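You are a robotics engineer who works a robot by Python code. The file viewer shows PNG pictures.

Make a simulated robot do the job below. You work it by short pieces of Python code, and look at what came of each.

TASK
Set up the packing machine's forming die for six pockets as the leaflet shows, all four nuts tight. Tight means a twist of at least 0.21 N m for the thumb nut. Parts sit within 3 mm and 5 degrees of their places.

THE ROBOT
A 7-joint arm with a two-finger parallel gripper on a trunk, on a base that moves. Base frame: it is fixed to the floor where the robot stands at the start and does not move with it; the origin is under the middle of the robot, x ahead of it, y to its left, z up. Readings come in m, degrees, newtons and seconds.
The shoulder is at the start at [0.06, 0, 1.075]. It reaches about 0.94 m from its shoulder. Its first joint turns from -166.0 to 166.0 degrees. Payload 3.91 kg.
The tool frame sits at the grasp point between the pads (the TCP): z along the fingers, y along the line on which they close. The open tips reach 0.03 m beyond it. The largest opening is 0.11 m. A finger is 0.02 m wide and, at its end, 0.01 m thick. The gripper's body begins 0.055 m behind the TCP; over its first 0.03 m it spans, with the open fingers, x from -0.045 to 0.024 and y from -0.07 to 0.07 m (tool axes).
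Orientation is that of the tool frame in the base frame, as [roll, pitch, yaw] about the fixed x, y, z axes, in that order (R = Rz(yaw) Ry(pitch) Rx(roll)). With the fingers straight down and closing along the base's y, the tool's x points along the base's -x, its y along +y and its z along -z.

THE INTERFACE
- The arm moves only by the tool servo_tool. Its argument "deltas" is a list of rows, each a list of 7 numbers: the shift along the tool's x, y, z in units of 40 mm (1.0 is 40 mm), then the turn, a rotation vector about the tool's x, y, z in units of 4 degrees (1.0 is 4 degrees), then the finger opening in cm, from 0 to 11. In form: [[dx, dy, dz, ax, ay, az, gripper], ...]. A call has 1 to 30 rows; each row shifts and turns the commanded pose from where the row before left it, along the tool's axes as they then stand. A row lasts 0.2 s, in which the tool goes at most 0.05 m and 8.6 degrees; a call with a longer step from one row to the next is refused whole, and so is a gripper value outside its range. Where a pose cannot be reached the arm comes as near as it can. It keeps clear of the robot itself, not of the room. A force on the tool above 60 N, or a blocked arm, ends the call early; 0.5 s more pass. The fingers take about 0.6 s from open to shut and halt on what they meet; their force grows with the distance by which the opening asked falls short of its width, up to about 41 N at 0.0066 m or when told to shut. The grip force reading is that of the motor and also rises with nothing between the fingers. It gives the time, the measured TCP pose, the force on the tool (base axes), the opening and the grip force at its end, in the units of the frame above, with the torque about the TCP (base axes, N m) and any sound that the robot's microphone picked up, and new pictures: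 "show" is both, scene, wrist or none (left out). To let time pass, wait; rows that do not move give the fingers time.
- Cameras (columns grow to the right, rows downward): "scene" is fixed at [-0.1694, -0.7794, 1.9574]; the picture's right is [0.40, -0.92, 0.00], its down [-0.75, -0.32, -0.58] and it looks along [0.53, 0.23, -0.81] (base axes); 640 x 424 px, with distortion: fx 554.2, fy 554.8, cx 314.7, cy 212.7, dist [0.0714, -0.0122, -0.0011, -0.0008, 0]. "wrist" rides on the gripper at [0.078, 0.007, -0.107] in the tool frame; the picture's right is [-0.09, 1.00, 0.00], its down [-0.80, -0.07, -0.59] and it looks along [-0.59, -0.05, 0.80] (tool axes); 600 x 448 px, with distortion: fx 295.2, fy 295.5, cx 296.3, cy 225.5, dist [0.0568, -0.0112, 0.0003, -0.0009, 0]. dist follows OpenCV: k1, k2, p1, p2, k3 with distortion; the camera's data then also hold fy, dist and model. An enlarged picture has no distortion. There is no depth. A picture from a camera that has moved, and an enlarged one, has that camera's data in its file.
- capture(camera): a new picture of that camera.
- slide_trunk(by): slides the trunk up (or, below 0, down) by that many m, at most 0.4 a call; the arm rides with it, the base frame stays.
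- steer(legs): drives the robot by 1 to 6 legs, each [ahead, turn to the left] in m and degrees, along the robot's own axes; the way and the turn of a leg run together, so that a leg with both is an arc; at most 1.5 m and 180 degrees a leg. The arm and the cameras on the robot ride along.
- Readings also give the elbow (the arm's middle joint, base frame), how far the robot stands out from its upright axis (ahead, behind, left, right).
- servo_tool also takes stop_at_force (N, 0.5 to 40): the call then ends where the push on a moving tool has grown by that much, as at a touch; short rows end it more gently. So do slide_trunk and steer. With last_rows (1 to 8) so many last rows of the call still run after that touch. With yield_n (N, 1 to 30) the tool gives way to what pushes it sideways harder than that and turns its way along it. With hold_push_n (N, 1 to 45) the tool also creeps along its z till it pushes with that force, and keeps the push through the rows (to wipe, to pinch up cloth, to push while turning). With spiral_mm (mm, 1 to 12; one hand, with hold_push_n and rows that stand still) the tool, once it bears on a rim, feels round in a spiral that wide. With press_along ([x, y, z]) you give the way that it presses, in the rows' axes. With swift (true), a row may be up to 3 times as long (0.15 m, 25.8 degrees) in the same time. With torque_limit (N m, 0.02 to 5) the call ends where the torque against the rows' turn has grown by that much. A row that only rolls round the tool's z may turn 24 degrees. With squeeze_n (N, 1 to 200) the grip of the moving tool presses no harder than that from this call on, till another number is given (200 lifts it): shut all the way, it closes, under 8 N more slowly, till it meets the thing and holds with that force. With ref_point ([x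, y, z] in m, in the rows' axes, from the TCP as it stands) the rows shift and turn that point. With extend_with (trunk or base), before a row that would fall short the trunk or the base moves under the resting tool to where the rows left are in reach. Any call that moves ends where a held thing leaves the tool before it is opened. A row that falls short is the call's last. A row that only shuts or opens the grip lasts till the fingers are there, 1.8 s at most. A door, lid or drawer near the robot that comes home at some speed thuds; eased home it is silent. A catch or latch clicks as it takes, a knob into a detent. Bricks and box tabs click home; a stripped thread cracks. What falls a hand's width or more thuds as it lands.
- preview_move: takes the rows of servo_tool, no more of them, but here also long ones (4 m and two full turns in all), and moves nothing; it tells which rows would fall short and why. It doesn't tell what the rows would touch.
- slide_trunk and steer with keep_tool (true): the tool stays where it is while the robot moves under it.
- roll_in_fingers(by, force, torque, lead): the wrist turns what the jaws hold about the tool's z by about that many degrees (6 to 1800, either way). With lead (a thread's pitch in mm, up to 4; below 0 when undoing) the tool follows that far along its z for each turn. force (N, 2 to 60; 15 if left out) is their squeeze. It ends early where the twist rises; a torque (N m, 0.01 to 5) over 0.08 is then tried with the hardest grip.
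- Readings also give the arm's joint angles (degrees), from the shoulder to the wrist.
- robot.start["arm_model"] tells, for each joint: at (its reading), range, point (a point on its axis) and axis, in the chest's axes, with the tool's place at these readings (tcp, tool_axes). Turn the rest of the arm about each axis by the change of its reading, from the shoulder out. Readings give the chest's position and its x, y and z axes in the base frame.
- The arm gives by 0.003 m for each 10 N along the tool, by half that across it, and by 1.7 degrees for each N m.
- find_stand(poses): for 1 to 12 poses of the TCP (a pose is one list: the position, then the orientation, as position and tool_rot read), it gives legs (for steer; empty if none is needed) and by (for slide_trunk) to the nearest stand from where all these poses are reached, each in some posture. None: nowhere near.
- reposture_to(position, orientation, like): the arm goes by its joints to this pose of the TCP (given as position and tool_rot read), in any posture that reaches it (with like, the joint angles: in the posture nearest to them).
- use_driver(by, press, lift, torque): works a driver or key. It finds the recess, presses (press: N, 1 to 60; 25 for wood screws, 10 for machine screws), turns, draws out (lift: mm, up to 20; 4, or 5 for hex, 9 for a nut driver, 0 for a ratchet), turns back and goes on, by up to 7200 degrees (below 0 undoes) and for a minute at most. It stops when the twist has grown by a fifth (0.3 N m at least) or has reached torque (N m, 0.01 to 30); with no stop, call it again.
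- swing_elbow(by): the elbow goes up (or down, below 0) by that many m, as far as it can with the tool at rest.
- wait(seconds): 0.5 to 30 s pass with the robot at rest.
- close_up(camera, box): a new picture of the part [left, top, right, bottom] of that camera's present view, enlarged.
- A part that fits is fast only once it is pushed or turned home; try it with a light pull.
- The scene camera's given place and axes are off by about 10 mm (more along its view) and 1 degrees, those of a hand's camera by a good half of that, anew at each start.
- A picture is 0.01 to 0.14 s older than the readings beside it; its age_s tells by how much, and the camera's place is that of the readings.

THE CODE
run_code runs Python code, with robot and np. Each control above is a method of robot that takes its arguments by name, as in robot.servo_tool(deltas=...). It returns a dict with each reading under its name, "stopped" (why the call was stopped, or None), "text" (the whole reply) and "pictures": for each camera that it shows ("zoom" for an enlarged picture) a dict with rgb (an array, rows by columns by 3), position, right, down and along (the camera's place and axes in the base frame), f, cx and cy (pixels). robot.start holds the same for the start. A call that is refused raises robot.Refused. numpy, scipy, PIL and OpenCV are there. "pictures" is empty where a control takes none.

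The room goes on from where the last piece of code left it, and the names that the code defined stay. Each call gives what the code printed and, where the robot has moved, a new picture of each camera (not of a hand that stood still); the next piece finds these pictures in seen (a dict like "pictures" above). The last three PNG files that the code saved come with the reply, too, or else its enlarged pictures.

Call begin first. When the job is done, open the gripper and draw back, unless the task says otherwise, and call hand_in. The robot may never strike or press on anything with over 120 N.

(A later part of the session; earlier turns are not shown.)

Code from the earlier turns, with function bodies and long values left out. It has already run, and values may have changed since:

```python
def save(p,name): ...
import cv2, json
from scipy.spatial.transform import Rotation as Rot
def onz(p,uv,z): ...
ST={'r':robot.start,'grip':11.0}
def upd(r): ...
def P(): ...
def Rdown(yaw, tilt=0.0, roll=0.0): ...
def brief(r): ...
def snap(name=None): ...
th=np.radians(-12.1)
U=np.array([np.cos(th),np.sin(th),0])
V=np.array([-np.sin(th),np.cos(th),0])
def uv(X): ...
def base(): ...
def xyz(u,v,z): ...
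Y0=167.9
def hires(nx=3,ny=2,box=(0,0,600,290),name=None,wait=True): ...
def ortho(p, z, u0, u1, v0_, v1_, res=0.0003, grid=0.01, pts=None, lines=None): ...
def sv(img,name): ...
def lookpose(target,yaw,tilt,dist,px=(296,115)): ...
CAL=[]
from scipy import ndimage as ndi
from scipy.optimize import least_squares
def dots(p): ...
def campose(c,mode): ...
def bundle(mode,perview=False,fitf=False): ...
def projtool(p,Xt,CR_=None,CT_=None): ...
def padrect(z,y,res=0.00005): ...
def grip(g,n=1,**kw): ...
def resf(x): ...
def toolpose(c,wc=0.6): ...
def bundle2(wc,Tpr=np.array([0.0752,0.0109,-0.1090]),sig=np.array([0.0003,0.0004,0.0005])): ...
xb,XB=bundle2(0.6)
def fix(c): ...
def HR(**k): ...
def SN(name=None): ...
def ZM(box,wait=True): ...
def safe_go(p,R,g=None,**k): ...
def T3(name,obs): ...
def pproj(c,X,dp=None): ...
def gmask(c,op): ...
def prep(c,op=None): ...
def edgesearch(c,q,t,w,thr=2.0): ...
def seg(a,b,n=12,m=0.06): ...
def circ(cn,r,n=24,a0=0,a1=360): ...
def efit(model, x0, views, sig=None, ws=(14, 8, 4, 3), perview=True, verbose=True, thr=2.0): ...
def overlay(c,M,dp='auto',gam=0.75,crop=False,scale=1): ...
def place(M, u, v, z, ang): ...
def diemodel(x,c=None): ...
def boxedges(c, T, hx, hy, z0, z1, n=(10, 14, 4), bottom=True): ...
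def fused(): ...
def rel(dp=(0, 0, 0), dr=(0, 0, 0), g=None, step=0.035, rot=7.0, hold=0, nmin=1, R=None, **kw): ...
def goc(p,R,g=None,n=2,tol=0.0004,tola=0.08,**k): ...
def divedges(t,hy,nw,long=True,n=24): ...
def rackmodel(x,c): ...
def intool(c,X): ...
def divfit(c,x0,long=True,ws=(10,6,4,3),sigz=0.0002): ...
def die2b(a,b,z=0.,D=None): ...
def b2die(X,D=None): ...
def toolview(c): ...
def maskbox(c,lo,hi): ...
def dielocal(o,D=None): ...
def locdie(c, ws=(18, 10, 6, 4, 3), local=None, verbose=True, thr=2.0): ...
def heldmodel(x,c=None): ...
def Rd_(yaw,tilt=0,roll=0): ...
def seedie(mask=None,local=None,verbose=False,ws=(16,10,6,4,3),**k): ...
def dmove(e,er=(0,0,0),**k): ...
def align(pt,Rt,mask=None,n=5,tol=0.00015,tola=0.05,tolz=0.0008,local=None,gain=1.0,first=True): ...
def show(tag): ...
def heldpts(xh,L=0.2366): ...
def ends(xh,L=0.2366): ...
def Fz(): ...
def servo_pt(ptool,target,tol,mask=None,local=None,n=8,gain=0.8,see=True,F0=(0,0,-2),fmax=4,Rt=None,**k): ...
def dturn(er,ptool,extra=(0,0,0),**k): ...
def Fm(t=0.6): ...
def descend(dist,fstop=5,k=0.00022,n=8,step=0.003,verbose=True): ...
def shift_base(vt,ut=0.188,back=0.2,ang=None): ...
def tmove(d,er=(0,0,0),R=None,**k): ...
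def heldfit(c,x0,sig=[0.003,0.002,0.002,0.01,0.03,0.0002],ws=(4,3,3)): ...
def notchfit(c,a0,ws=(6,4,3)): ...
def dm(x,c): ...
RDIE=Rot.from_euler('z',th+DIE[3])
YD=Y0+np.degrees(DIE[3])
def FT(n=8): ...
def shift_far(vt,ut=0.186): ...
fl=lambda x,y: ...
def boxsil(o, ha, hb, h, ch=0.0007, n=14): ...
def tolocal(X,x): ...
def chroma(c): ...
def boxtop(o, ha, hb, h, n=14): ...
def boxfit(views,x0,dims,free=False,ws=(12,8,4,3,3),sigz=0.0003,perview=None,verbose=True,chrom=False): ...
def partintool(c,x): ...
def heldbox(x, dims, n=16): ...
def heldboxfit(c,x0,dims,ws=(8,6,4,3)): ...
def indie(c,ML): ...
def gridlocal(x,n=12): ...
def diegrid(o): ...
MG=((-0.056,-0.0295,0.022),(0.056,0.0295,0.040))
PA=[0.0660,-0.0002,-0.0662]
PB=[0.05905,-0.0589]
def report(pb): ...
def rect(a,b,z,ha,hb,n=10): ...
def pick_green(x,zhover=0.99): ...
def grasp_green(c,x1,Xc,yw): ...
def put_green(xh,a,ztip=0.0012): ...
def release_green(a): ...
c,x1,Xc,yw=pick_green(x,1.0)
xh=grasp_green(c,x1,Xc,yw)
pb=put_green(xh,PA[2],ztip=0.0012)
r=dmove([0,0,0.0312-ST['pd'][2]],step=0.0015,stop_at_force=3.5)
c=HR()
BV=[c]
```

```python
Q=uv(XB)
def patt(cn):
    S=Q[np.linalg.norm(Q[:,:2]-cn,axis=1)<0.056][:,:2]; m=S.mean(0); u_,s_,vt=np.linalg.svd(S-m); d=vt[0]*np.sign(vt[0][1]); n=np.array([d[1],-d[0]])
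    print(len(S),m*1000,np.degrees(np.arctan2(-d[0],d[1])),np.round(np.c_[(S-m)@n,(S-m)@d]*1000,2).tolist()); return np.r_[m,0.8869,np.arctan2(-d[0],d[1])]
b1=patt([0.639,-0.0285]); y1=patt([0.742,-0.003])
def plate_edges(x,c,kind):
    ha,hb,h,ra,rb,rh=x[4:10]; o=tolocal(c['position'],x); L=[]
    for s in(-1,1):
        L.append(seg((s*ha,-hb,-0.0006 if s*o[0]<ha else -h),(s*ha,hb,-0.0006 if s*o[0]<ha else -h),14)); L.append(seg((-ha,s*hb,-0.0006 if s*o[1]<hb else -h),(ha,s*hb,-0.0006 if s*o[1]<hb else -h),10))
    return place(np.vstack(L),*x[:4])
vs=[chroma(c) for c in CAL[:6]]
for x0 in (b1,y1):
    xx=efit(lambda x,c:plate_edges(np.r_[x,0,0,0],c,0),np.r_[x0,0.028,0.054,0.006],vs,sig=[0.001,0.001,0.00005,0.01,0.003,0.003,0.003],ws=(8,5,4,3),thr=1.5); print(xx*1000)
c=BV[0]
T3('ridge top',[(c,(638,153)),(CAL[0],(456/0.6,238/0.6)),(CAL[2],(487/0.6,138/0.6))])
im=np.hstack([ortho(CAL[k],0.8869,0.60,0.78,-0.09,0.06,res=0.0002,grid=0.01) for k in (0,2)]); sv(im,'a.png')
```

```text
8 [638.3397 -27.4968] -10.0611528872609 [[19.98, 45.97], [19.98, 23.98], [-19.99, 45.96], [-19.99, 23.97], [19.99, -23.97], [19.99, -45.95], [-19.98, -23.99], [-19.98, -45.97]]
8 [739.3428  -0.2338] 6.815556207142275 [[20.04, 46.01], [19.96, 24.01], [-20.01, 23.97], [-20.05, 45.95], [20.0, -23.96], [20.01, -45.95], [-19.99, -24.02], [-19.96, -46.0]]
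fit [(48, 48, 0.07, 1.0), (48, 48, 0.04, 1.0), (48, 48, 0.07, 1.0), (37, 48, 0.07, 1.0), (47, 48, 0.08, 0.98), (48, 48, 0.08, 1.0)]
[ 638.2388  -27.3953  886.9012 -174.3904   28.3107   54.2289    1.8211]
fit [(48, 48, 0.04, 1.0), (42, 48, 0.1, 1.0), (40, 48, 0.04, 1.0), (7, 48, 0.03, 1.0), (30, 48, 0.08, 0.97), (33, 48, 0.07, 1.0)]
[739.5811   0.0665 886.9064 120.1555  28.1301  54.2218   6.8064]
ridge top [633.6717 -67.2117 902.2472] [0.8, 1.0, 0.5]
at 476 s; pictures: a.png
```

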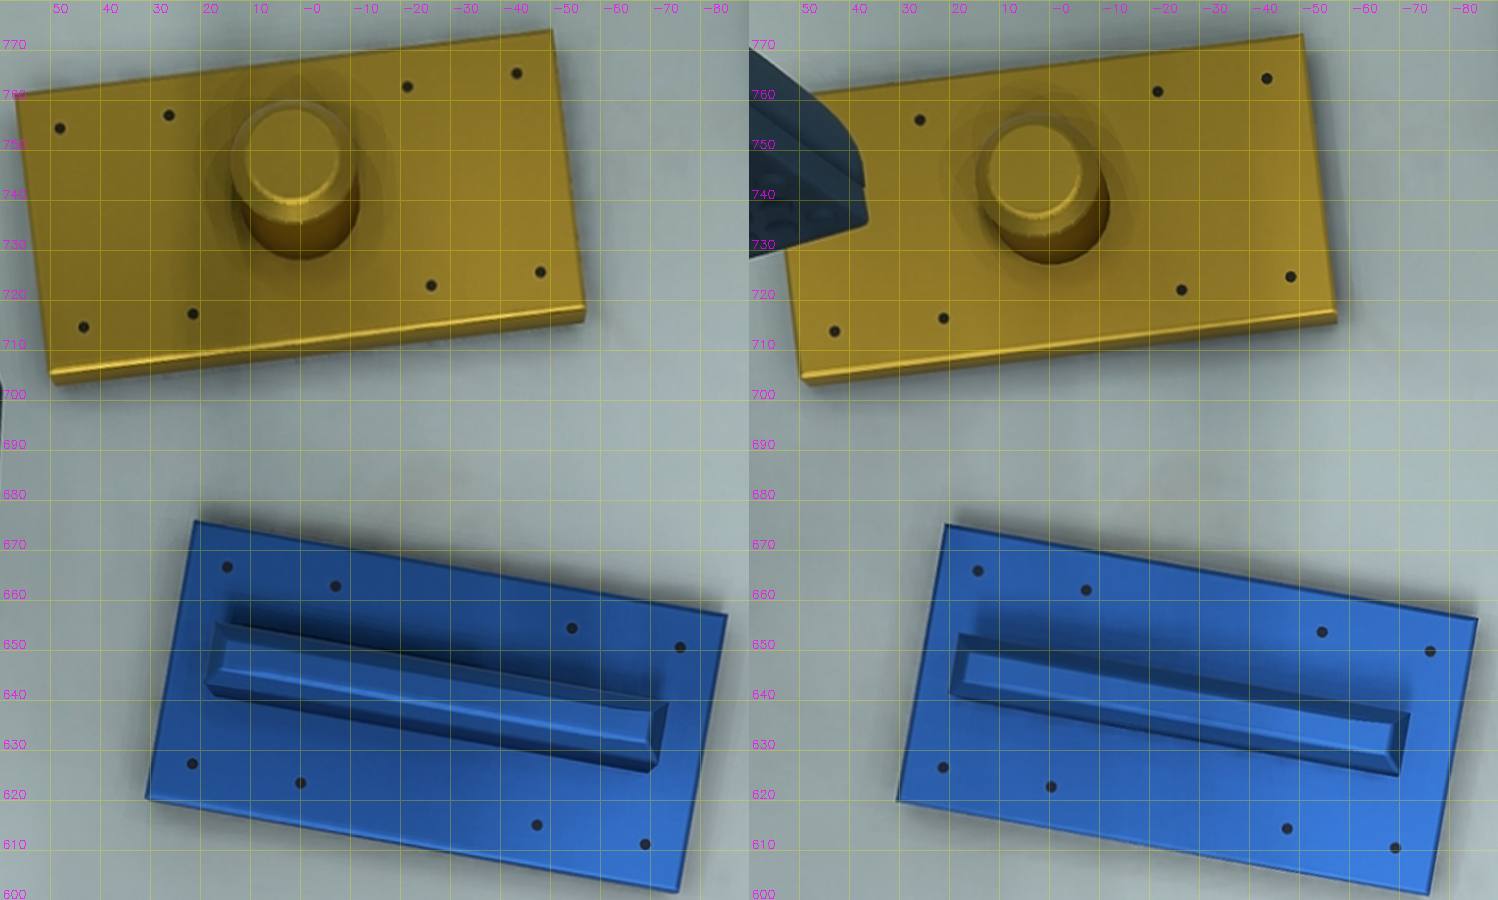

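```python
DOT=np.array([[x_,y_,0] for x_ in(0.046,0.024,-0.024,-0.046) for y_ in(-0.02,0.02)])
def dots2(p):
    im=p['rgb']; k=int(31*max(1,p['f']/854*1.3))|1
    val=im.max(2).astype(np.float32); bg=cv2.medianBlur(im.max(2),k).astype(np.float32); hb=cv2.cvtColor(cv2.medianBlur(im,k),cv2.COLOR_RGB2HSV)
    col=(hb[...,1]>120)&(((hb[...,0]>15)&(hb[...,0]<32))|((hb[...,0]>100)&(hb[...,0]<118)))&(hb[...,2]>60)
    sat=im.max(2).astype(np.float32)-im.min(2); sb=cv2.medianBlur(sat.astype(np.uint8),k).astype(np.float32); rel_=sat/np.maximum(sb,1)
    lab,n=ndi.label((rel_<0.55)&col); out=[]
    for i,s in enumerate(ndi.find_objects(lab)):
        a=(lab[s]==i+1).sum(); hh=s[0].stop-s[0].start; ww=s[1].stop-s[1].start
        if a<12 or a>500 or max(hh,ww)>1.9*min(hh,ww) or a<0.6*hh*ww: continue
        y0,y1,x0,x1=s[0].start-3,s[0].stop+3,s[1].start-3,s[1].stop+3
        if y0<3 or x0<3 or y1>im.shape[0]-3 or x1>im.shape[1]-3: continue
        ring=rel_[y0-1:y1+1,x0-1:x1+1].copy(); ring[1:-1,1:-1]=1
        if ring.min()<0.65: continue
        wgt=np.clip(0.8-rel_[y0:y1,x0:x1],0,0.4); yy,xx=np.mgrid[y0:y1,x0:x1]
        out.append([(wgt*xx).sum()/wgt.sum(),(wgt*yy).sum()/wgt.sum()])
    return np.array(out).reshape(-1,2)
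def platefit(c,x0,gate=30,sigrot=0.005,verbose=True):
    D=dots2(c); x0=np.array(x0,float); x=x0.copy()
    pr=lambda x:projtool(c,Rot.from_euler('zyx',x[3:6]).apply(DOT)+x[:3])
    for g in(gate,8,3):
        d=np.linalg.norm(pr(x)[:,None]-D[None],axis=2); j=d.argmin(1); ok=d.min(1)<g
        assert ok.sum()>=3,('few dots',ok.sum())
        s=least_squares(lambda x:np.r_[(pr(x)[ok]-D[j[ok]]).ravel()/0.2,(x-x0)/[0.01,0.01,0.005,0.1,sigrot,sigrot]],x,x_scale=0.001,loss='soft_l1'); x=s.x
    if verbose: print(' plate',np.round(x[:3]*1000,2),np.round(np.degrees(x[3:]),2),'n',ok.sum(),'rms',round(float(np.sqrt(np.mean((pr(x)[ok]-D[j[ok]])**2))),2))
    return x
def plate_x0(c,pl):
    Xc=intool(c,xyz(*pl[:3])); Rl=c['R'].inv()*Rot.from_euler('z',th+pl[3])*Rot.from_matrix([[0,-1,0],[-1,0,0],[0,0,-1]])
    return np.r_[Xc,Rl.as_euler('zyx')]
def plate_world(c,x):
    X=uv(c['P']+c['R'].apply(x[:3]))[0]; d=(c['R']*Rot.from_euler('zyx',x[3:6])).apply([-1,0,0]); return np.r_[X,np.arctan2(-d@U,d@V)]
r=upd(robot.steer(legs=[[-0.04,0]])); print(base())
b2=patt([0.536,0.0225])
c=BV[0]; print(uv(onz(c,[[1260,458],[1252,512]],0.8869))*1000)
def hover_plate(pl,g,dyaw=90,z=0.985):
    safe_go(xyz(pl[0],pl[1],z),Rdown(Y0+dyaw+np.degrees(pl[3])),g=g,step=0.025)
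    c=HR(); c['op']=g/100; x=platefit(c,plate_x0(c,pl)); print(plate_world(c,x)*1000,ST['r']['joint angles']); return c,x
c,x=hover_plate(b1,2.6); sv(c['rgb'][:,400:1300],'a.png')
```

```text
(np.float64(0.14781947136025017), np.float64(-0.19289990639390206), -0.09999999999999964)
8 [536.1802  21.2995] 10.546578372873377 [[-20.0, 23.99], [-19.99, 45.96], [19.99, 46.0], [19.99, 23.98], [20.0, -23.99], [19.99, -45.98], [-19.99, -23.99], [-19.99, -45.97]]
[[433.1381  48.6262 886.9   ]
 [431.8935  70.6782 886.9   ]]
 plate [-0.63  0.06 98.17] [ 0.23 -0.01  0.17] n 6 rms 0.02
[ 637.4224  -27.18    886.7671 -175.6693] [-51.4, 34.6, -38.3, 112.9, 31.0, 43.2, -85.7]
at 480 s; pictures: scene, wrist, a.png
```

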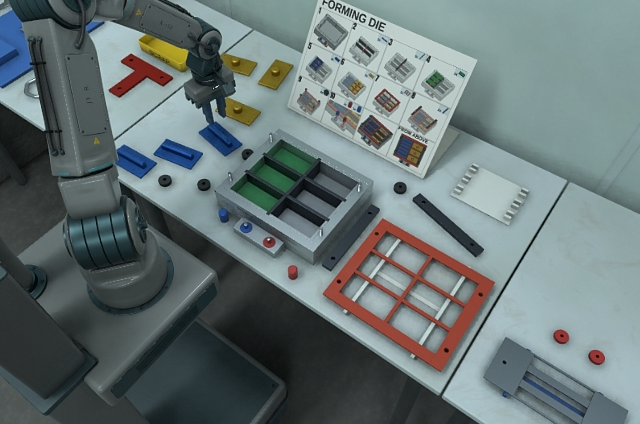

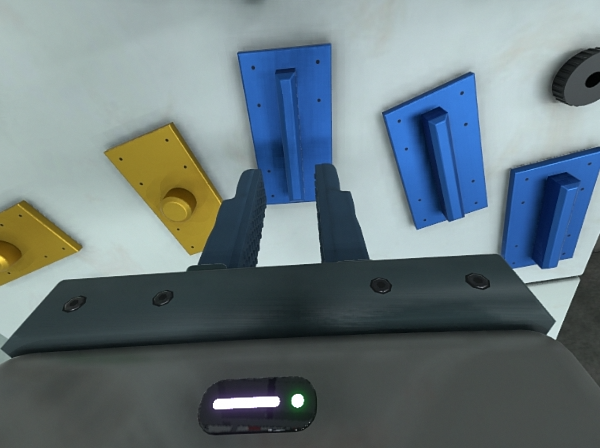

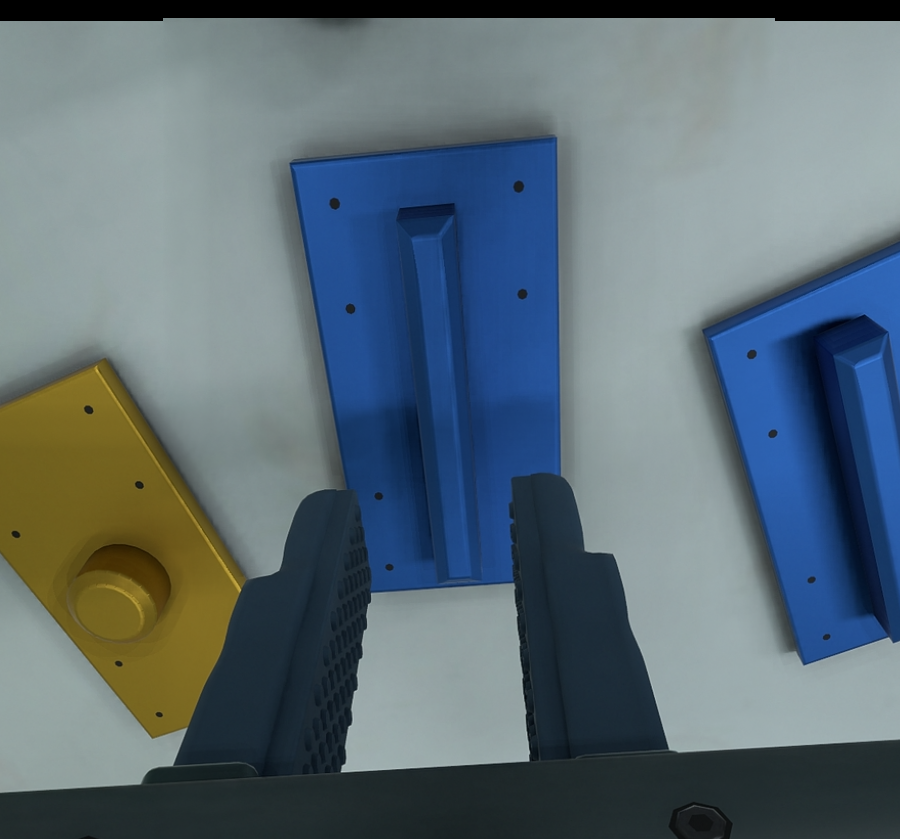

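```python
def grasp_plate(c,x,g,w,zp=0.0325,yaw0=0.):
    yw=np.degrees(x[3])-yaw0
    r=tmove([x[0],x[1],x[2]-0.055],[0,0,yw if abs(yw)>0.3 else 0],R=c['R'],step=0.015)
    r=tmove([0,0,0.055-zp-0.003],step=0.004,stop_at_force=4); assert not r['stopped'],r['stopped']
    c=HR(nx=2,ny=1); c['op']=g/100; x=platefit(c,[0,0,zp+0.003,np.radians(yaw0),0,0])
    yw=np.degrees(x[3])-yaw0
    r=tmove([x[0],x[1],x[2]-zp],[0,0,yw if abs(yw)>0.35 else 0],R=c['R'],step=0.002,stop_at_force=4)
    c=HR(nx=2,ny=1); c['op']=g/100; x=platefit(c,[0,0,zp,np.radians(yaw0),0,0])
    r=grip(w+0.4); r=grip(0,1); r=upd(robot.wait(seconds=0.6)); print(brief(r))
    r=rel([0,0,0.02],step=0.005); r=rel([0,0,0.085],step=0.02); print(FT(2),brief(ST['r']))
    c=HR(nx=2,ny=2,box=(130,20,470,280)); c['op']=ST['r']['opening']; x=platefit(c,x,gate=20)
    return x
def put_plate(xh,a,b,yawt=-90,thick=0.007,zfloor=-0.0292):
    Rh=Rot.from_euler('zyx',xh[3:6]); Rt=Rd_(yawt)*Rh.inv(); pb=xh[:3]+Rh.apply([0,0,thick])
    cs=np.array([[x_,y_,z_] for x_ in(-0.056,0.056) for y_ in(-0.03,0.03) for z_ in(-0.002,thick+0.001)]); cs=Rh.apply(cs)+xh[:3]
    MP=(cs.min(0),cs.max(0))
    safe_go(die2b(a,b,0.10),RDIE*Rt,step=0.025)
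    safe_go(die2b(a,b,0.054),RDIE*Rt,step=0.01)
    seedie(MP,diegrid,verbose=True)
    ok=servo_pt(pb,[a,b,0.002],[0.0003,0.0003,0.001],MP,diegrid,see=False,Rt=Rt,n=10,F0=(0,0,-1.0),ws=(10,6,4,3))
    for k in range(5):
        q=ST['pd']+ST['Rd'].apply(pb)
        r=dmove([0,0,-0.009-q[2]],step=0.0015,stop_at_force=3.5)
        seedie(MP,diegrid,ws=(10,6,4,3)); q=report(pb)
        if q[2]<-0.0065: break
        e=np.array([a,b,0])-q; dmove([e[0],e[1],0.001]); 
        servo_pt(pb,[a,b,q[2]+0.0015],[0.0004,0.0004,0.0015],MP,diegrid,n=3,F0=(0,0,-1.0),ws=(10,6,4,3))
    else: return pb,MP,False
    print(descend(q[2]-zfloor+0.003,fstop=4))
    seedie(MP,diegrid,ws=(10,6,4,3)); q=report(pb); sv(overlay(ST['c'],ST['c']['M'])[:,400:1300],'a.png')
    return pb,MP,abs(q[2]-zfloor)<0.0025
xh=grasp_plate(c,x,2.6,1.2)
pb,MP,ok=put_plate(xh,PA[0],PB[0]); print(ok)
```

```text
plate [ 0.19  0.69 35.59] [ 0.2  -0.    0.07] n 4 rms 0.04
 plate [-0.1  -0.07 32.94] [ 0.21 -0.    0.07] n 4 rms 0.04
p [ 0.6195 -0.1604  0.9199] rot [ 179.9   -0.1 -112. ] F [-1.2  0.7 -0.3] T [0.01 0.02 0.05] open 0.0112 ff 41.2 stop None
(array([ 0.0855,  0.3243, -1.3   ]), array([-0.01  ,  0.0235,  0.005 ])) p [ 0.618  -0.1591  1.0235] rot [ 179.8   -0.1 -112. ] F [ 0.   0.4 -1.3] T [-0.03  0.02 -0.01] open 0.0112 ff 41.2 stop None
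 plate [ 0.03 -0.   32.73] [ 0.12 -0.07  0.1 ] n 4 rms 0.02
fit [(157, 442, 0.44, 0.79)]
 off [-0.3076  0.5451  0.6479] [-0.1913 -0.1168  0.0066] tool in die [66.1697 60.7764 54.4981] [179.71   0.31 -89.9 ]
0 err [  0.02  -1.92 -12.77] rot [-0.38 -0.19  0.03] F [0.4, -0.5, -1.7] off [-0.3  0.5  0.6]
1 err [ 1.84  0.78 -0.02] rot [-0.42 -0.21  0.02] F [-0.9, -0.2, -1.8] off [-0.4 -0.6  0.1]
2 err [ 0.05 -0.43 -0.29] rot [ 0.27 -0.35  0.02] F [-1.0, 0.4, -2.4] off [-0.5  0.2  1. ]
3 err [-0.45  1.14  0.04] rot [ 0.34 -0.02  0.06] F [0.5, 0.0, -1.7] off [-0.3  1.5  1. ]
4 err [-0.29 -0.33  0.11] rot [ 0.36 -0.    0.06] F [0.1, 0.4, -1.3] off [ 0.1 -0.3  0.2]
5 err [ 0.12 -0.34  0.48] rot [-0.28  0.11  0.06] F [-0.5, 0.4, -2.1] off [-0.4  0.4  0.8]
6 err [-0.44  0.69  1.16] rot [-0.35  0.08  0.05] F [-0.2, 0.0, -0.9] off [-0.8 -0.2  0.6]
7 err [ 0.13 -0.53 -0.28] rot [-0.35  0.1   0.06] F [-0.2, 0.2, -1.6] off [-0.   0.2  0.8]
8 err [ 0.67 -0.33  0.13] rot [ 0.37 -0.04  0.06] F [0.6, -0.3, -1.6] off [-0.7 -0.6  0.7]
9 err [-0.07  0.27 -0.27] rot [-0.35  0.1   0.06] F [0.2, 0.0, -1.3] off [-0.8  0.3  0.1]
10 err [-0.27 -0.03  0.01] rot [ 0.39 -0.05  0.05] F [0.3, 0.6, -2.3] off [-0.6 -0.5  0. ]
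part [65.87 59.43 -8.33] tool z 31.39 rot [ -0.12  -0.41 -90.  ] F [-0.5, -0.5, -2.0] T [0.02, 0.0, 0.05]
 sunk -0.1 F [-0.6  0.1 -2.1] T [-0.01, 0.0, -0.01]
 sunk 18.3 F [-0.2 -0.1 -2.3] T [-0.02, 0.0, 0.02]
 sunk 18.4 F [-0.2 -0.4 -1.6] T [0.03, 0.01, -0.03]
('blocked', np.float64(0.018400000000000083))
part [ 66.81  58.49 -28.3 ] tool z 11.42 rot [ -0.12  -0.73 -90.03] F [-1.0, -1.1, -2.0] T [-0.02, 0.01, 0.0]
True
at 514 s; pictures: scene, wrist, a.png
```

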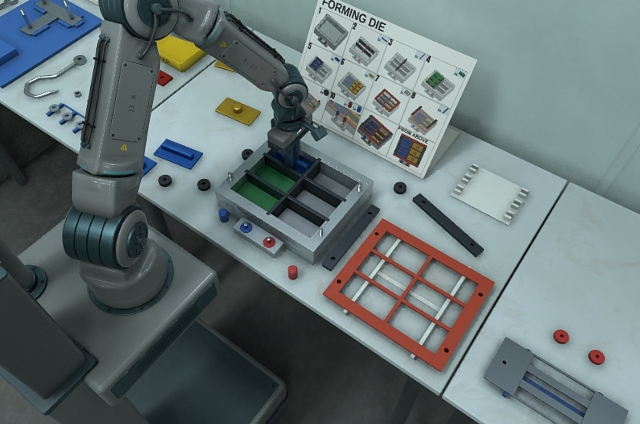

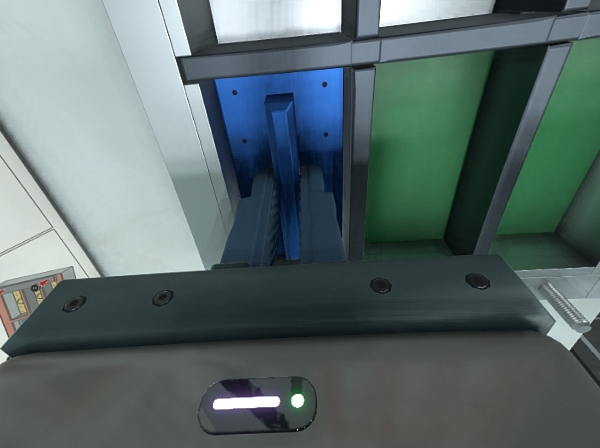

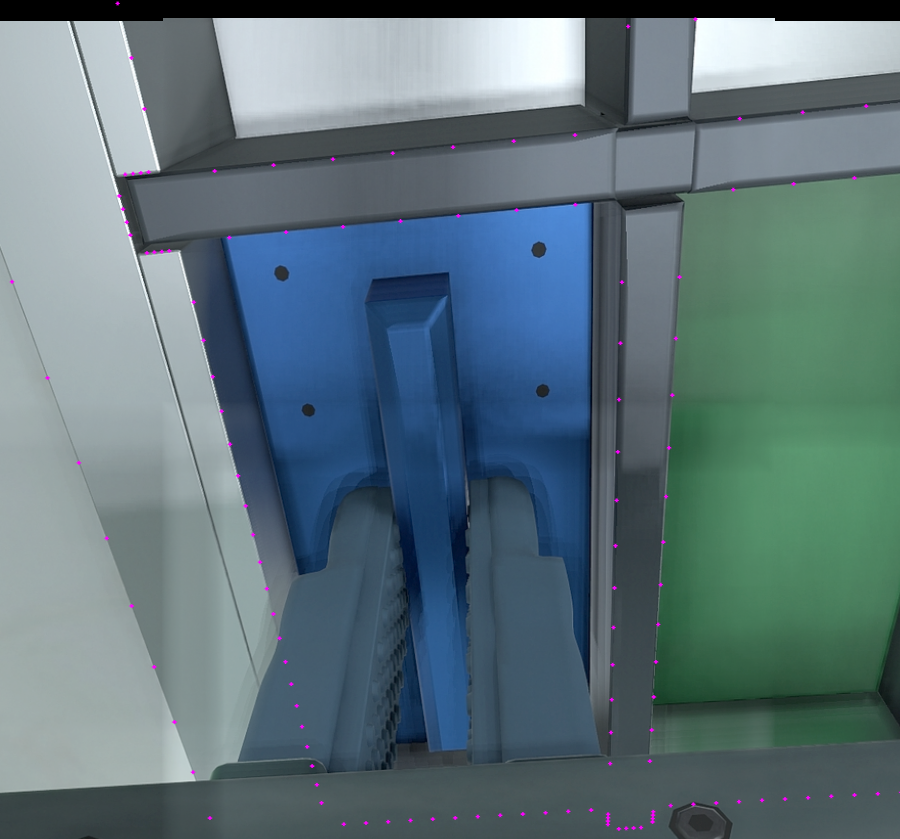

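```python
import inspect
def servo_pt(ptool,target,tol,mask=None,local=None,n=8,gain=0.8,see=True,F0=(0,0,-2),fmax=4,Rt=None,ta=(0.5,0.5,0.33),quiet=True,**k):
    target=np.array(target,float)
    for i in range(n+1):
        if see or i>0: seedie(mask,local,**k)
        e=target-(ST['pd']+ST['Rd'].apply(ptool)); eu=ST['Rd'].as_euler('xyz',degrees=True); eu[0]=eu[0]%360-180
        er=np.zeros(3) if Rt is None else np.degrees((Rt*ST['Rd'].inv()).as_rotvec())
        ok=abs(e)<np.array(tol); big=abs(er)>np.array(ta); done=(ok.all() and not big.any()) or i==n
        guard=np.linalg.norm(Fz()-F0)>fmax
        if done or guard or not quiet: print(i,'err',np.round(e*1000,2),'rot',np.round(eu if Rt is None else er,2),'F',ST['r']['contact_force'],'off',np.round(uv(ST['off'])[0]*1000,1))
        if guard: print('FORCE GUARD'); return False
        if done: break
        d=np.where(ok,0.3*e,e*(1.0 if np.linalg.norm(e)>0.002 else gain)); er=np.where(big,er,0)
        d=d-np.cross(np.radians(er),ST['Rd'].apply(ptool))
        if d[2]<-0.003: r=dmove(d,er,step=0.004,stop_at_force=3.5)
        else: r=dmove(d,er,step=0.008)
        if r['stopped']: print('STOP',r['stopped']); seedie(mask,local,**k); return False
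    return ok.all()
def release_plate(xh,g):
    r=grip(g,3); z0=P()[2]; r=rel([0,0,0.012],step=0.004); r=rel([0,0,0.04],step=0.015); dz=P()[2]-z0
    seedie(None,diegrid); x0=xh.copy(); x0[2]+=dz
    x=platefit(ST['c0'],x0,sigrot=0.03); q=ST['pd']+ST['Rd'].apply(x[:3]); e=(ST['Rd']*Rot.from_euler('zyx',x[3:])).as_euler('xyz',degrees=True); e[0]=e[0]%360-180
    print('PLACED top',np.round(q*1000,2),np.round(e,2)); rel([0,0,0.04])
release_plate(xh,2.0)
safe_go(xyz(0.56,-0.05,1.03),Rdown(Y0+95),g=2.6)
c,x=hover_plate(b2,2.6)
xh=grasp_plate(c,x,2.6,1.2)
pb,MP,ok=put_plate(xh,PA[1],PB[0]); print(ok)
```

```text
plate [-0.31 -0.52 84.04] [ 0.01 -0.68  0.12] n 4 rms 0.02
PLACED top [ 66.53  58.54 -21.17] [  0.05  -0.07 -90.  ]
 plate [ 0.79 -1.24 98.6 ] [ 0.27 -0.1   0.03] n 6 rms 0.02
[536.421   21.3098 887.1344 184.732 ] [-61.9, 25.0, -32.8, 126.3, 23.4, 34.6, -89.1]
 plate [-0.31  0.77 35.54] [ 0.27 -0.09  0.04] n 5 rms 0.02
 plate [ 0.91  0.38 31.89] [ 0.27 -0.1   0.05] n 5 rms 0.02
p [ 0.5292 -0.091   0.9188] rot [-180.    -0.2  -91.5] F [ 0.7 -0.2  0. ] T [ 0.02 -0.01  0.03] open 0.0112 ff 41.2 stop None
(array([ 0.3206, -0.8014, -1.15  ]), array([0.0077, 0.0118, 0.    ])) p [ 0.5293 -0.0924  1.0226] rot [179.9  -0.2 -91.3] F [-0.2 -1.1 -0.7] T [0.   0.01 0.01] open 0.0112 ff 41.5 stop None
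 plate [ 0.63  0.01 31.58] [ 0.15 -0.17  0.05] n 4 rms 0.02
fit [(165, 442, 0.33, 0.83)]
 off [-0.6024 -0.3366 -0.3264] [-0.0493  0.07    0.1121] tool in die [-0.6358 57.64   55.9337] [-179.88    0.17  -90.18]
4 err [-0.29  0.22  0.46] rot [-0.29  0.11 -0.16] F [-0.3, -0.7, -2.6] off [ 0.2 -0.1  0.1]
part [-0.37 58.8  -8.15] tool z 30.43 rot [  0.11   0.14 -89.69] F [0.7, 0.2, -2.0] T [0.01, -0.01, 0.02]
 sunk 0.0 F [ 0.4 -0.3 -2.3] T [0.01, 0.01, 0.04]
 sunk 19.0 F [ 0.7 -0.5 -1.7] T [-0.03, -0.02, -0.02]
 sunk 18.9 F [ 0.7  0.4 -1.6] T [-0.02, -0.02, 0.01]
('blocked', np.float64(0.018900000000000028))
part [ -0.87  58.46 -27.54] tool z 11.04 rot [  0.28   0.18 -89.74] F [-0.7, 0.6, -2.6] T [-0.03, -0.02, 0.01]
True
at 550 s; pictures: scene, wrist, a.png
```

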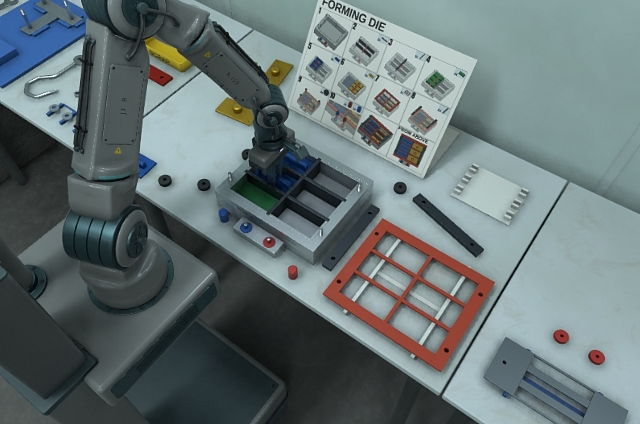

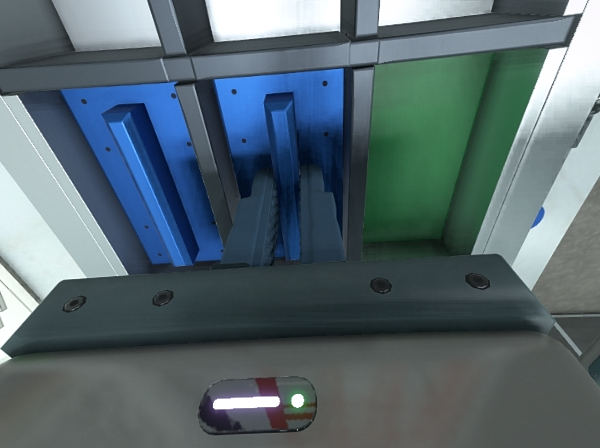

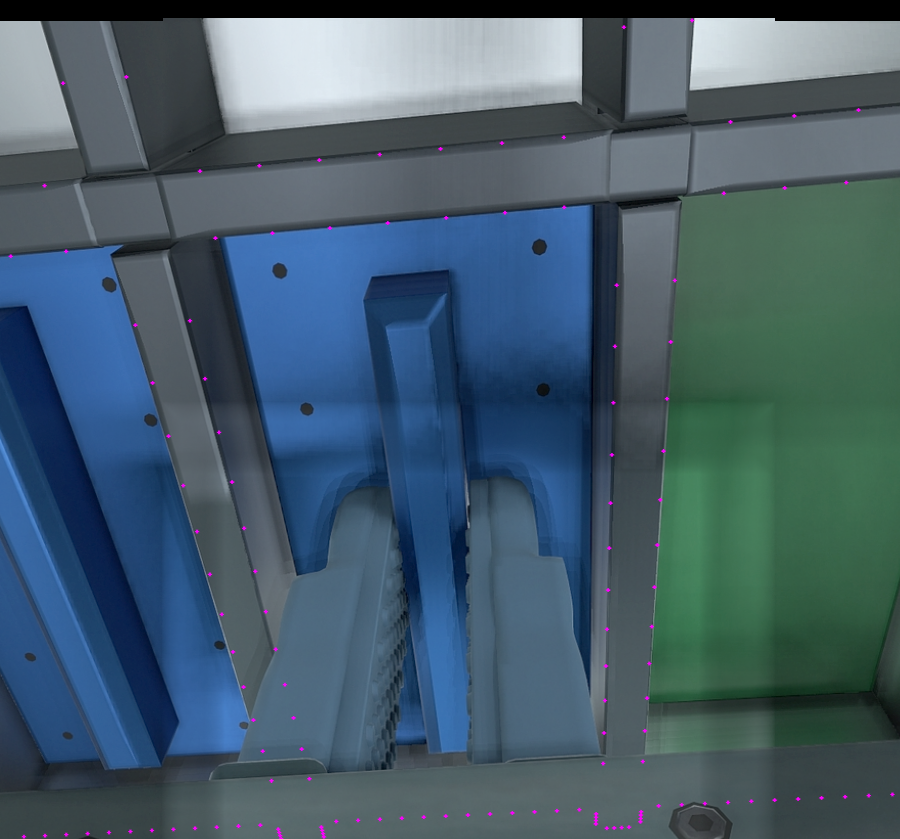

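```python
release_plate(xh,2.0)
b3=np.array([0.4505,0.0957,0.8869,np.radians(3.2)])
safe_go(xyz(0.52,0.0,1.03),Rdown(Y0+93),g=2.6)
c,x=hover_plate(b3,2.6)
xh=grasp_plate(c,x,2.6,1.2)
safe_go(xyz(0.53,-0.05,1.04),Rdown(Y0+90),step=0.025)
pb,MP,ok=put_plate(xh,PA[2],PB[0],zfloor=-0.028); print(ok,ST['r']['joint angles'])
```

```text
plate [ 0.75  1.03 83.76] [0.05 0.17 0.12] n 6 rms 0.53
PLACED top [ -0.67  58.48 -21.22] [  0.26  -0.1  -89.78]
 plate [ 0.21 -3.72 99.64] [ 0.37 -0.1  -0.02] n 5 rms 0.02
[452.0205  95.9982 887.0622  52.8748] [-77.0, 22.6, -30.4, 129.2, 20.7, 32.9, -62.6]
 plate [ 1.83  1.29 35.58] [-0.1  -0.16  0.05] n 5 rms 0.02
 plate [ 0.07 -0.12 33.13] [-0.09 -0.13  0.1 ] n 5 rms 0.03
p [ 0.4628 -0.0012  0.9202] rot [179.9  -0.2 -99.2] F [0.7 0.4 1.3] T [-0.09  0.01 -0.04] open 0.0114 ff 40.8 stop None
(array([ 0.4529, -0.2119, -1.05  ]), array([ 0.0198, -0.0214, -0.01  ])) p [ 0.4606 -0.0012  1.0238] rot [179.9  -0.3 -99.2] F [ 0.4 -0.4 -1. ] T [ 0.03 -0.03 -0.03] open 0.0114 ff 41.0 stop None
 plate [ 0.22 -0.   32.97] [-0.09 -0.19  0.12] n 4 rms 0.02
fit [(135, 442, 0.61, 0.61)]
 off [ 0.4971 -0.0893  0.2221] [-0.2005  0.0304 -0.099 ] tool in die [-68.5717  61.0569  52.0005] [-179.98    0.14  -89.9 ]
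9 err [-0.12 -0.   -0.01] rot [-0.11  0.01 -0.16] F [0.0, -0.4, -2.3] off [ 0.7 -0.  -0.1]
part [-66.23  59.42  -0.7 ] tool z 39.26 rot [  0.01  -0.07 -89.95] F [0.4, 0.0, -2.3] T [0.02, 0.0, 0.0]
3 err [-0.96 -0.21  0.27] rot [ -0.01  -0.19 -89.96] F [-0.3, 0.2, -2.8] off [ 0.1 -0.3 -0.2]
part [-65.44  59.35 -10.88] tool z 29.08 rot [  0.18  -0.11 -89.95] F [-1.1, 0.2, -1.1] T [-0.02, 0.02, -0.02]
 sunk 0.0 F [ 0.3  0.  -1.7] T [0.0, 0.01, -0.02]
 sunk 18.5 F [-0.9 -0.2 -1.9] T [0.02, 0.0, 0.01]
 sunk 18.5 F [ 0.2  0.2 -1.9] T [-0.01, 0.03, 0.01]
('blocked', np.float64(0.01849999999999996))
part [-65.41  59.41 -29.51] tool z 10.46 rot [  0.1   -0.12 -89.98] F [0.6, 0.0, -1.5] T [0.03, -0.02, 0.0]
True [-22.1, 24.5, -33.7, 138.5, 33.5, 24.5, -130.8]
at 598 s; pictures: scene, wrist, a.png
```

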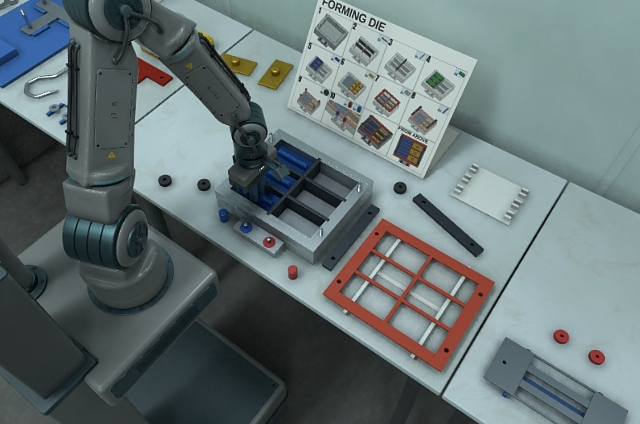

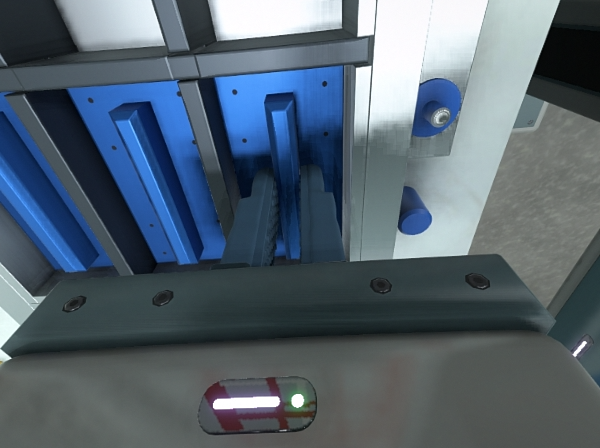

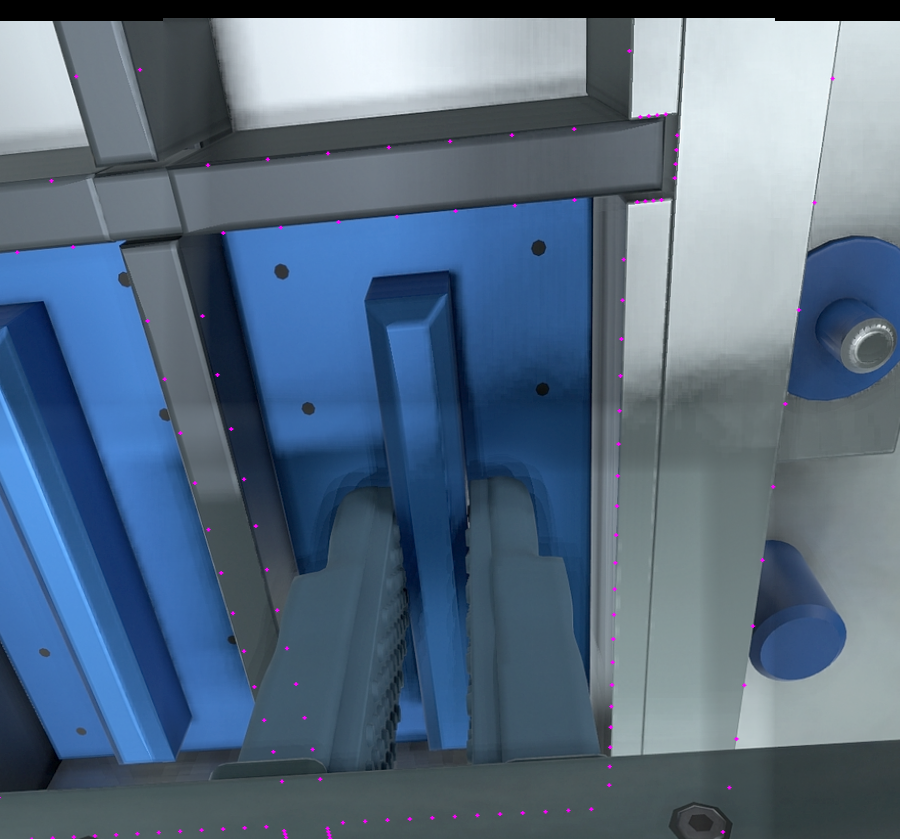

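```python
release_plate(xh,2.0)
safe_go(xyz(0.60,-0.15,1.06),Rdown(Y0+40),g=4)
r=upd(robot.steer(legs=[[0.036,0]])); print(base())
def plate_x0(c,pl):
    Xc=intool(c,xyz(*pl[:3])); Rl=c['R'].inv()*Rot.from_euler('z',th+pl[3])*Rot.from_matrix([[0,-1,0],[-1,0,0],[0,0,-1]])
    e=Rl.as_euler('zyx'); return np.r_[Xc,e]
safe_go(xyz(0.80,0.03,1.09),Rdown(Y0),g=9)
c=HR(); save(c,'b.png'); D=uv(onz(c,dots2(c),0.8869)); print(D*1000)
```

```text
plate [-0.15  0.15 84.11] [-0.11 -0.14 -0.38] n 5 rms 0.08
PLACED top [-66.84  59.2  -20.8 ] [ -0.24  -0.24 -90.  ]
(np.float64(0.18083417607603744), np.float64(-0.19185622419640366), -0.09999999999999964)
[[722.8722 -27.8076 886.9   ]
 [725.54   -49.6825 886.9   ]
 [754.1703  46.7295 886.9   ]
 [756.8602  24.8372 886.9   ]
 [762.6956 -22.9545 886.9   ]
 [765.3766 -44.8633 886.9   ]
 [847.1776 165.0026 886.9   ]
 [852.8045 143.6362 886.9   ]
 [865.1019  97.0607 886.9   ]
 [865.5038  19.1969 886.9   ]
 [870.7126  75.7266 886.9   ]
 [885.9275 175.1821 886.9   ]
 [873.2668 -20.2089 886.9   ]
 [887.1712  23.4421 886.9   ]
 [894.9177 -15.9726 886.9   ]
 [903.8953 107.314  886.9   ]
 [909.522   85.9815 886.9   ]
 [934.4521  32.6783 886.9   ]
 [942.155   -6.6766 886.9   ]
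 [956.0881  36.9357 886.9   ]]
at 609 s; pictures: scene, wrist, b.png
```

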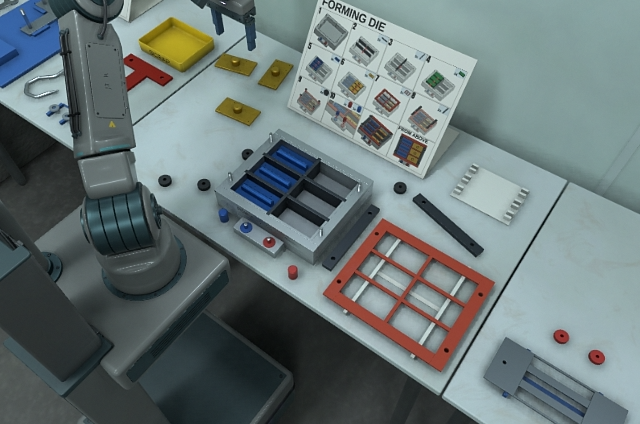

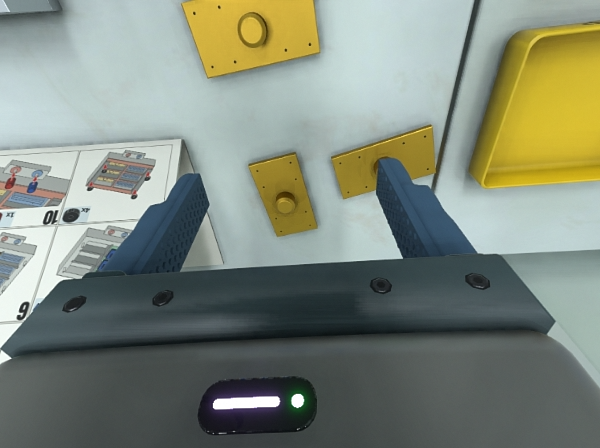

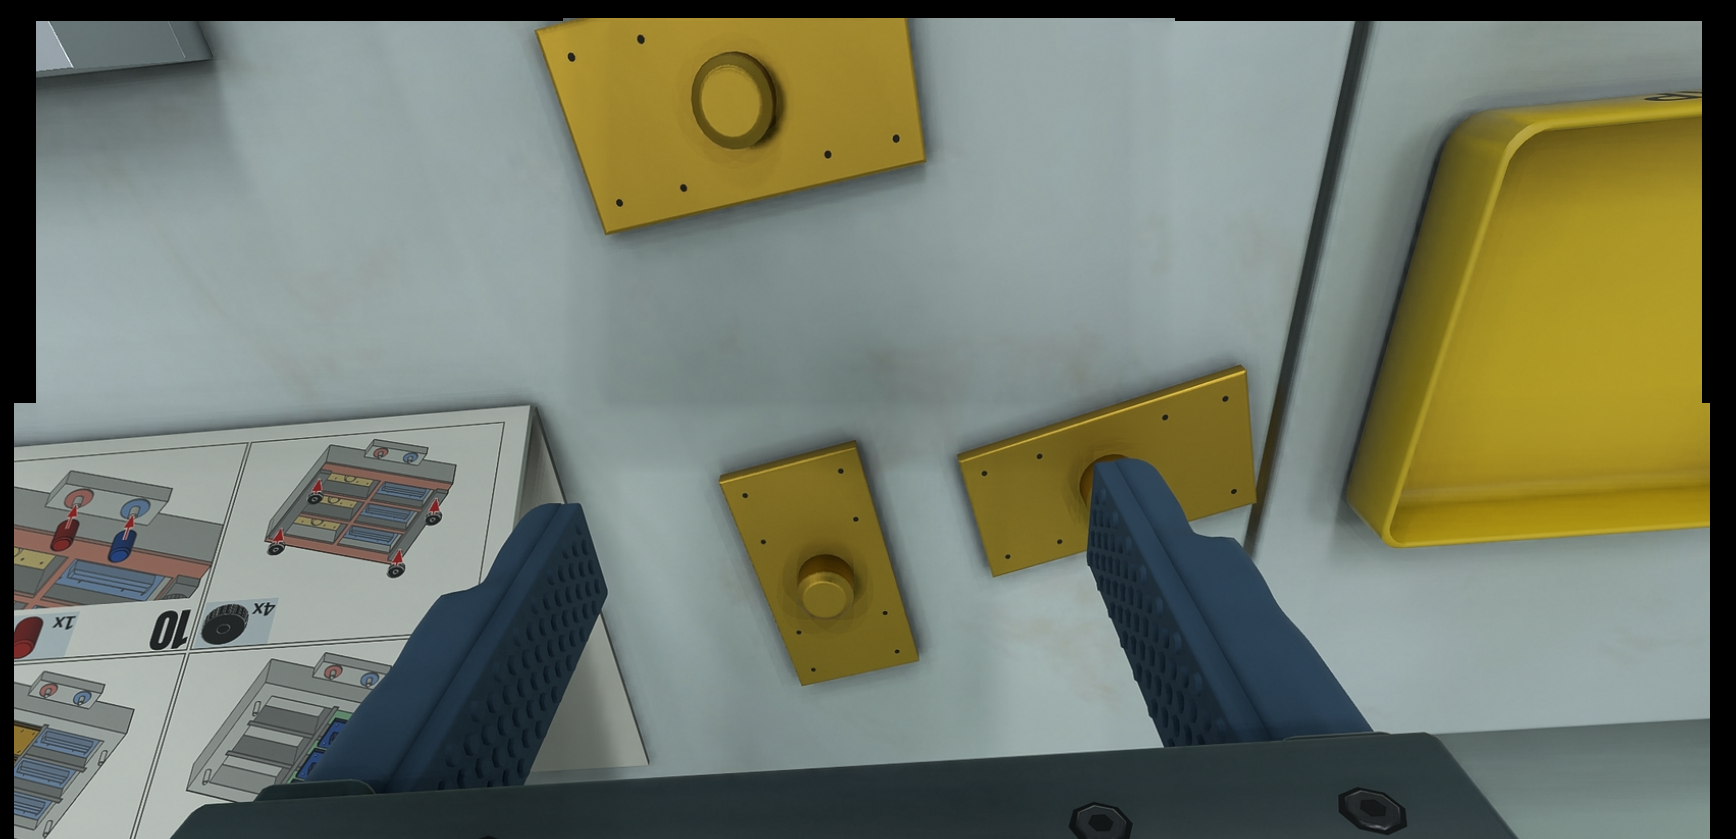

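```python
y2=np.array([0.9147,0.0084,0.8869,np.radians(-78.9)]); y3=np.array([0.87835,0.1255,0.8869,np.radians(14.76)])
c,x=hover_plate(y1,3.8,dyaw=0); yaw0=np.round(np.degrees(x[3])/90)*90; print(yaw0)
xh=grasp_plate(c,x,3.8,2.4,yaw0=yaw0)
print((RDIE.inv()*Rdown(YD)*Rot.from_euler('zyx',xh[3:6])).as_euler('xyz',degrees=True))
safe_go(xyz(0.70,-0.10,1.05),Rdown(YD),step=0.025)
pb,MP,ok=put_plate(xh,PA[0],PB[1],yawt=-90,zfloor=-0.0440); print(ok,ST['r']['joint angles'])
```

```text
plate [ 0.03  0.75 98.23] [-90.45  -0.24   0.29] n 6 rms 0.02
[739.7086  -0.1849 887.0569 119.923 ] [-54.1, 46.8, -47.8, 97.8, 41.6, 55.1, -16.8]
-90.0
 plate [-0.42 -2.31 36.26] [-90.02  -0.     0.09] n 4 rms 0.03
 plate [ 0.17  0.09 32.5 ] [-90.03  -0.     0.09] n 4 rms 0.03
p [ 0.7225 -0.1559  0.9189] rot [179.7  -0.4 174.7] F [ 0.4 -1.1  0.9] T [-0.04 -0.03 -0.02] open 0.0227 ff 40.9 stop None
(array([ 0.0613, -0.2937, -1.05  ]), array([0.0088, 0.0069, 0.005 ])) p [ 0.7234 -0.1563  1.0234] rot [179.7  -0.4 174.7] F [-0.2 -0.7 -1. ] T [ 0.03  0.02 -0.01] open 0.0227 ff 41.0 stop None
 plate [-0.72 -0.02 32.21] [-89.96  -0.3    0.2 ] n 6 rms 0.02
[-179.7012   -0.1995  -90.0427]
fit [(126, 442, 0.56, 0.72)]
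 off [-0.0276 -0.1282 -0.8141] [ 0.0128  0.1892 -0.0393] tool in die [ 65.0986 -59.7766  55.3024] [179.58  -0.45 179.85]
1 err [0.03 0.15 0.5 ] rot [-0.3  -0.11  0.16] F [-0.8, 0.9, -1.3] off [ 1.2 -0.3 -0.6]
part [ 65.76 -58.45  -8.3 ] tool z 30.92 rot [ -0.61  -0.53 179.9 ] F [-0.4, -0.3, -1.8] T [0.04, 0.0, 0.05]
 sunk 0.0 F [-0.2  0.6 -1.4] T [-0.03, 0.02, 0.02]
 sunk 34.5 F [ 0.1  0.5 -1.8] T [-0.02, 0.0, 0.0]
 sunk 34.9 F [ 0.2 -0.5  0.9] T [-0.05, 0.05, 0.01]
('blocked', np.float64(0.03489999999999993))
part [ 66.23 -59.01 -44.96] tool z -5.74 rot [ -0.01  -0.44 179.97] F [-0.2, 0.7, 1.1] T [-0.09, 0.01, -0.01]
True [-14.1, 43.7, -45.1, 115.4, 47.2, 41.8, -61.4]
at 639 s; pictures: scene, wrist, a.png
```

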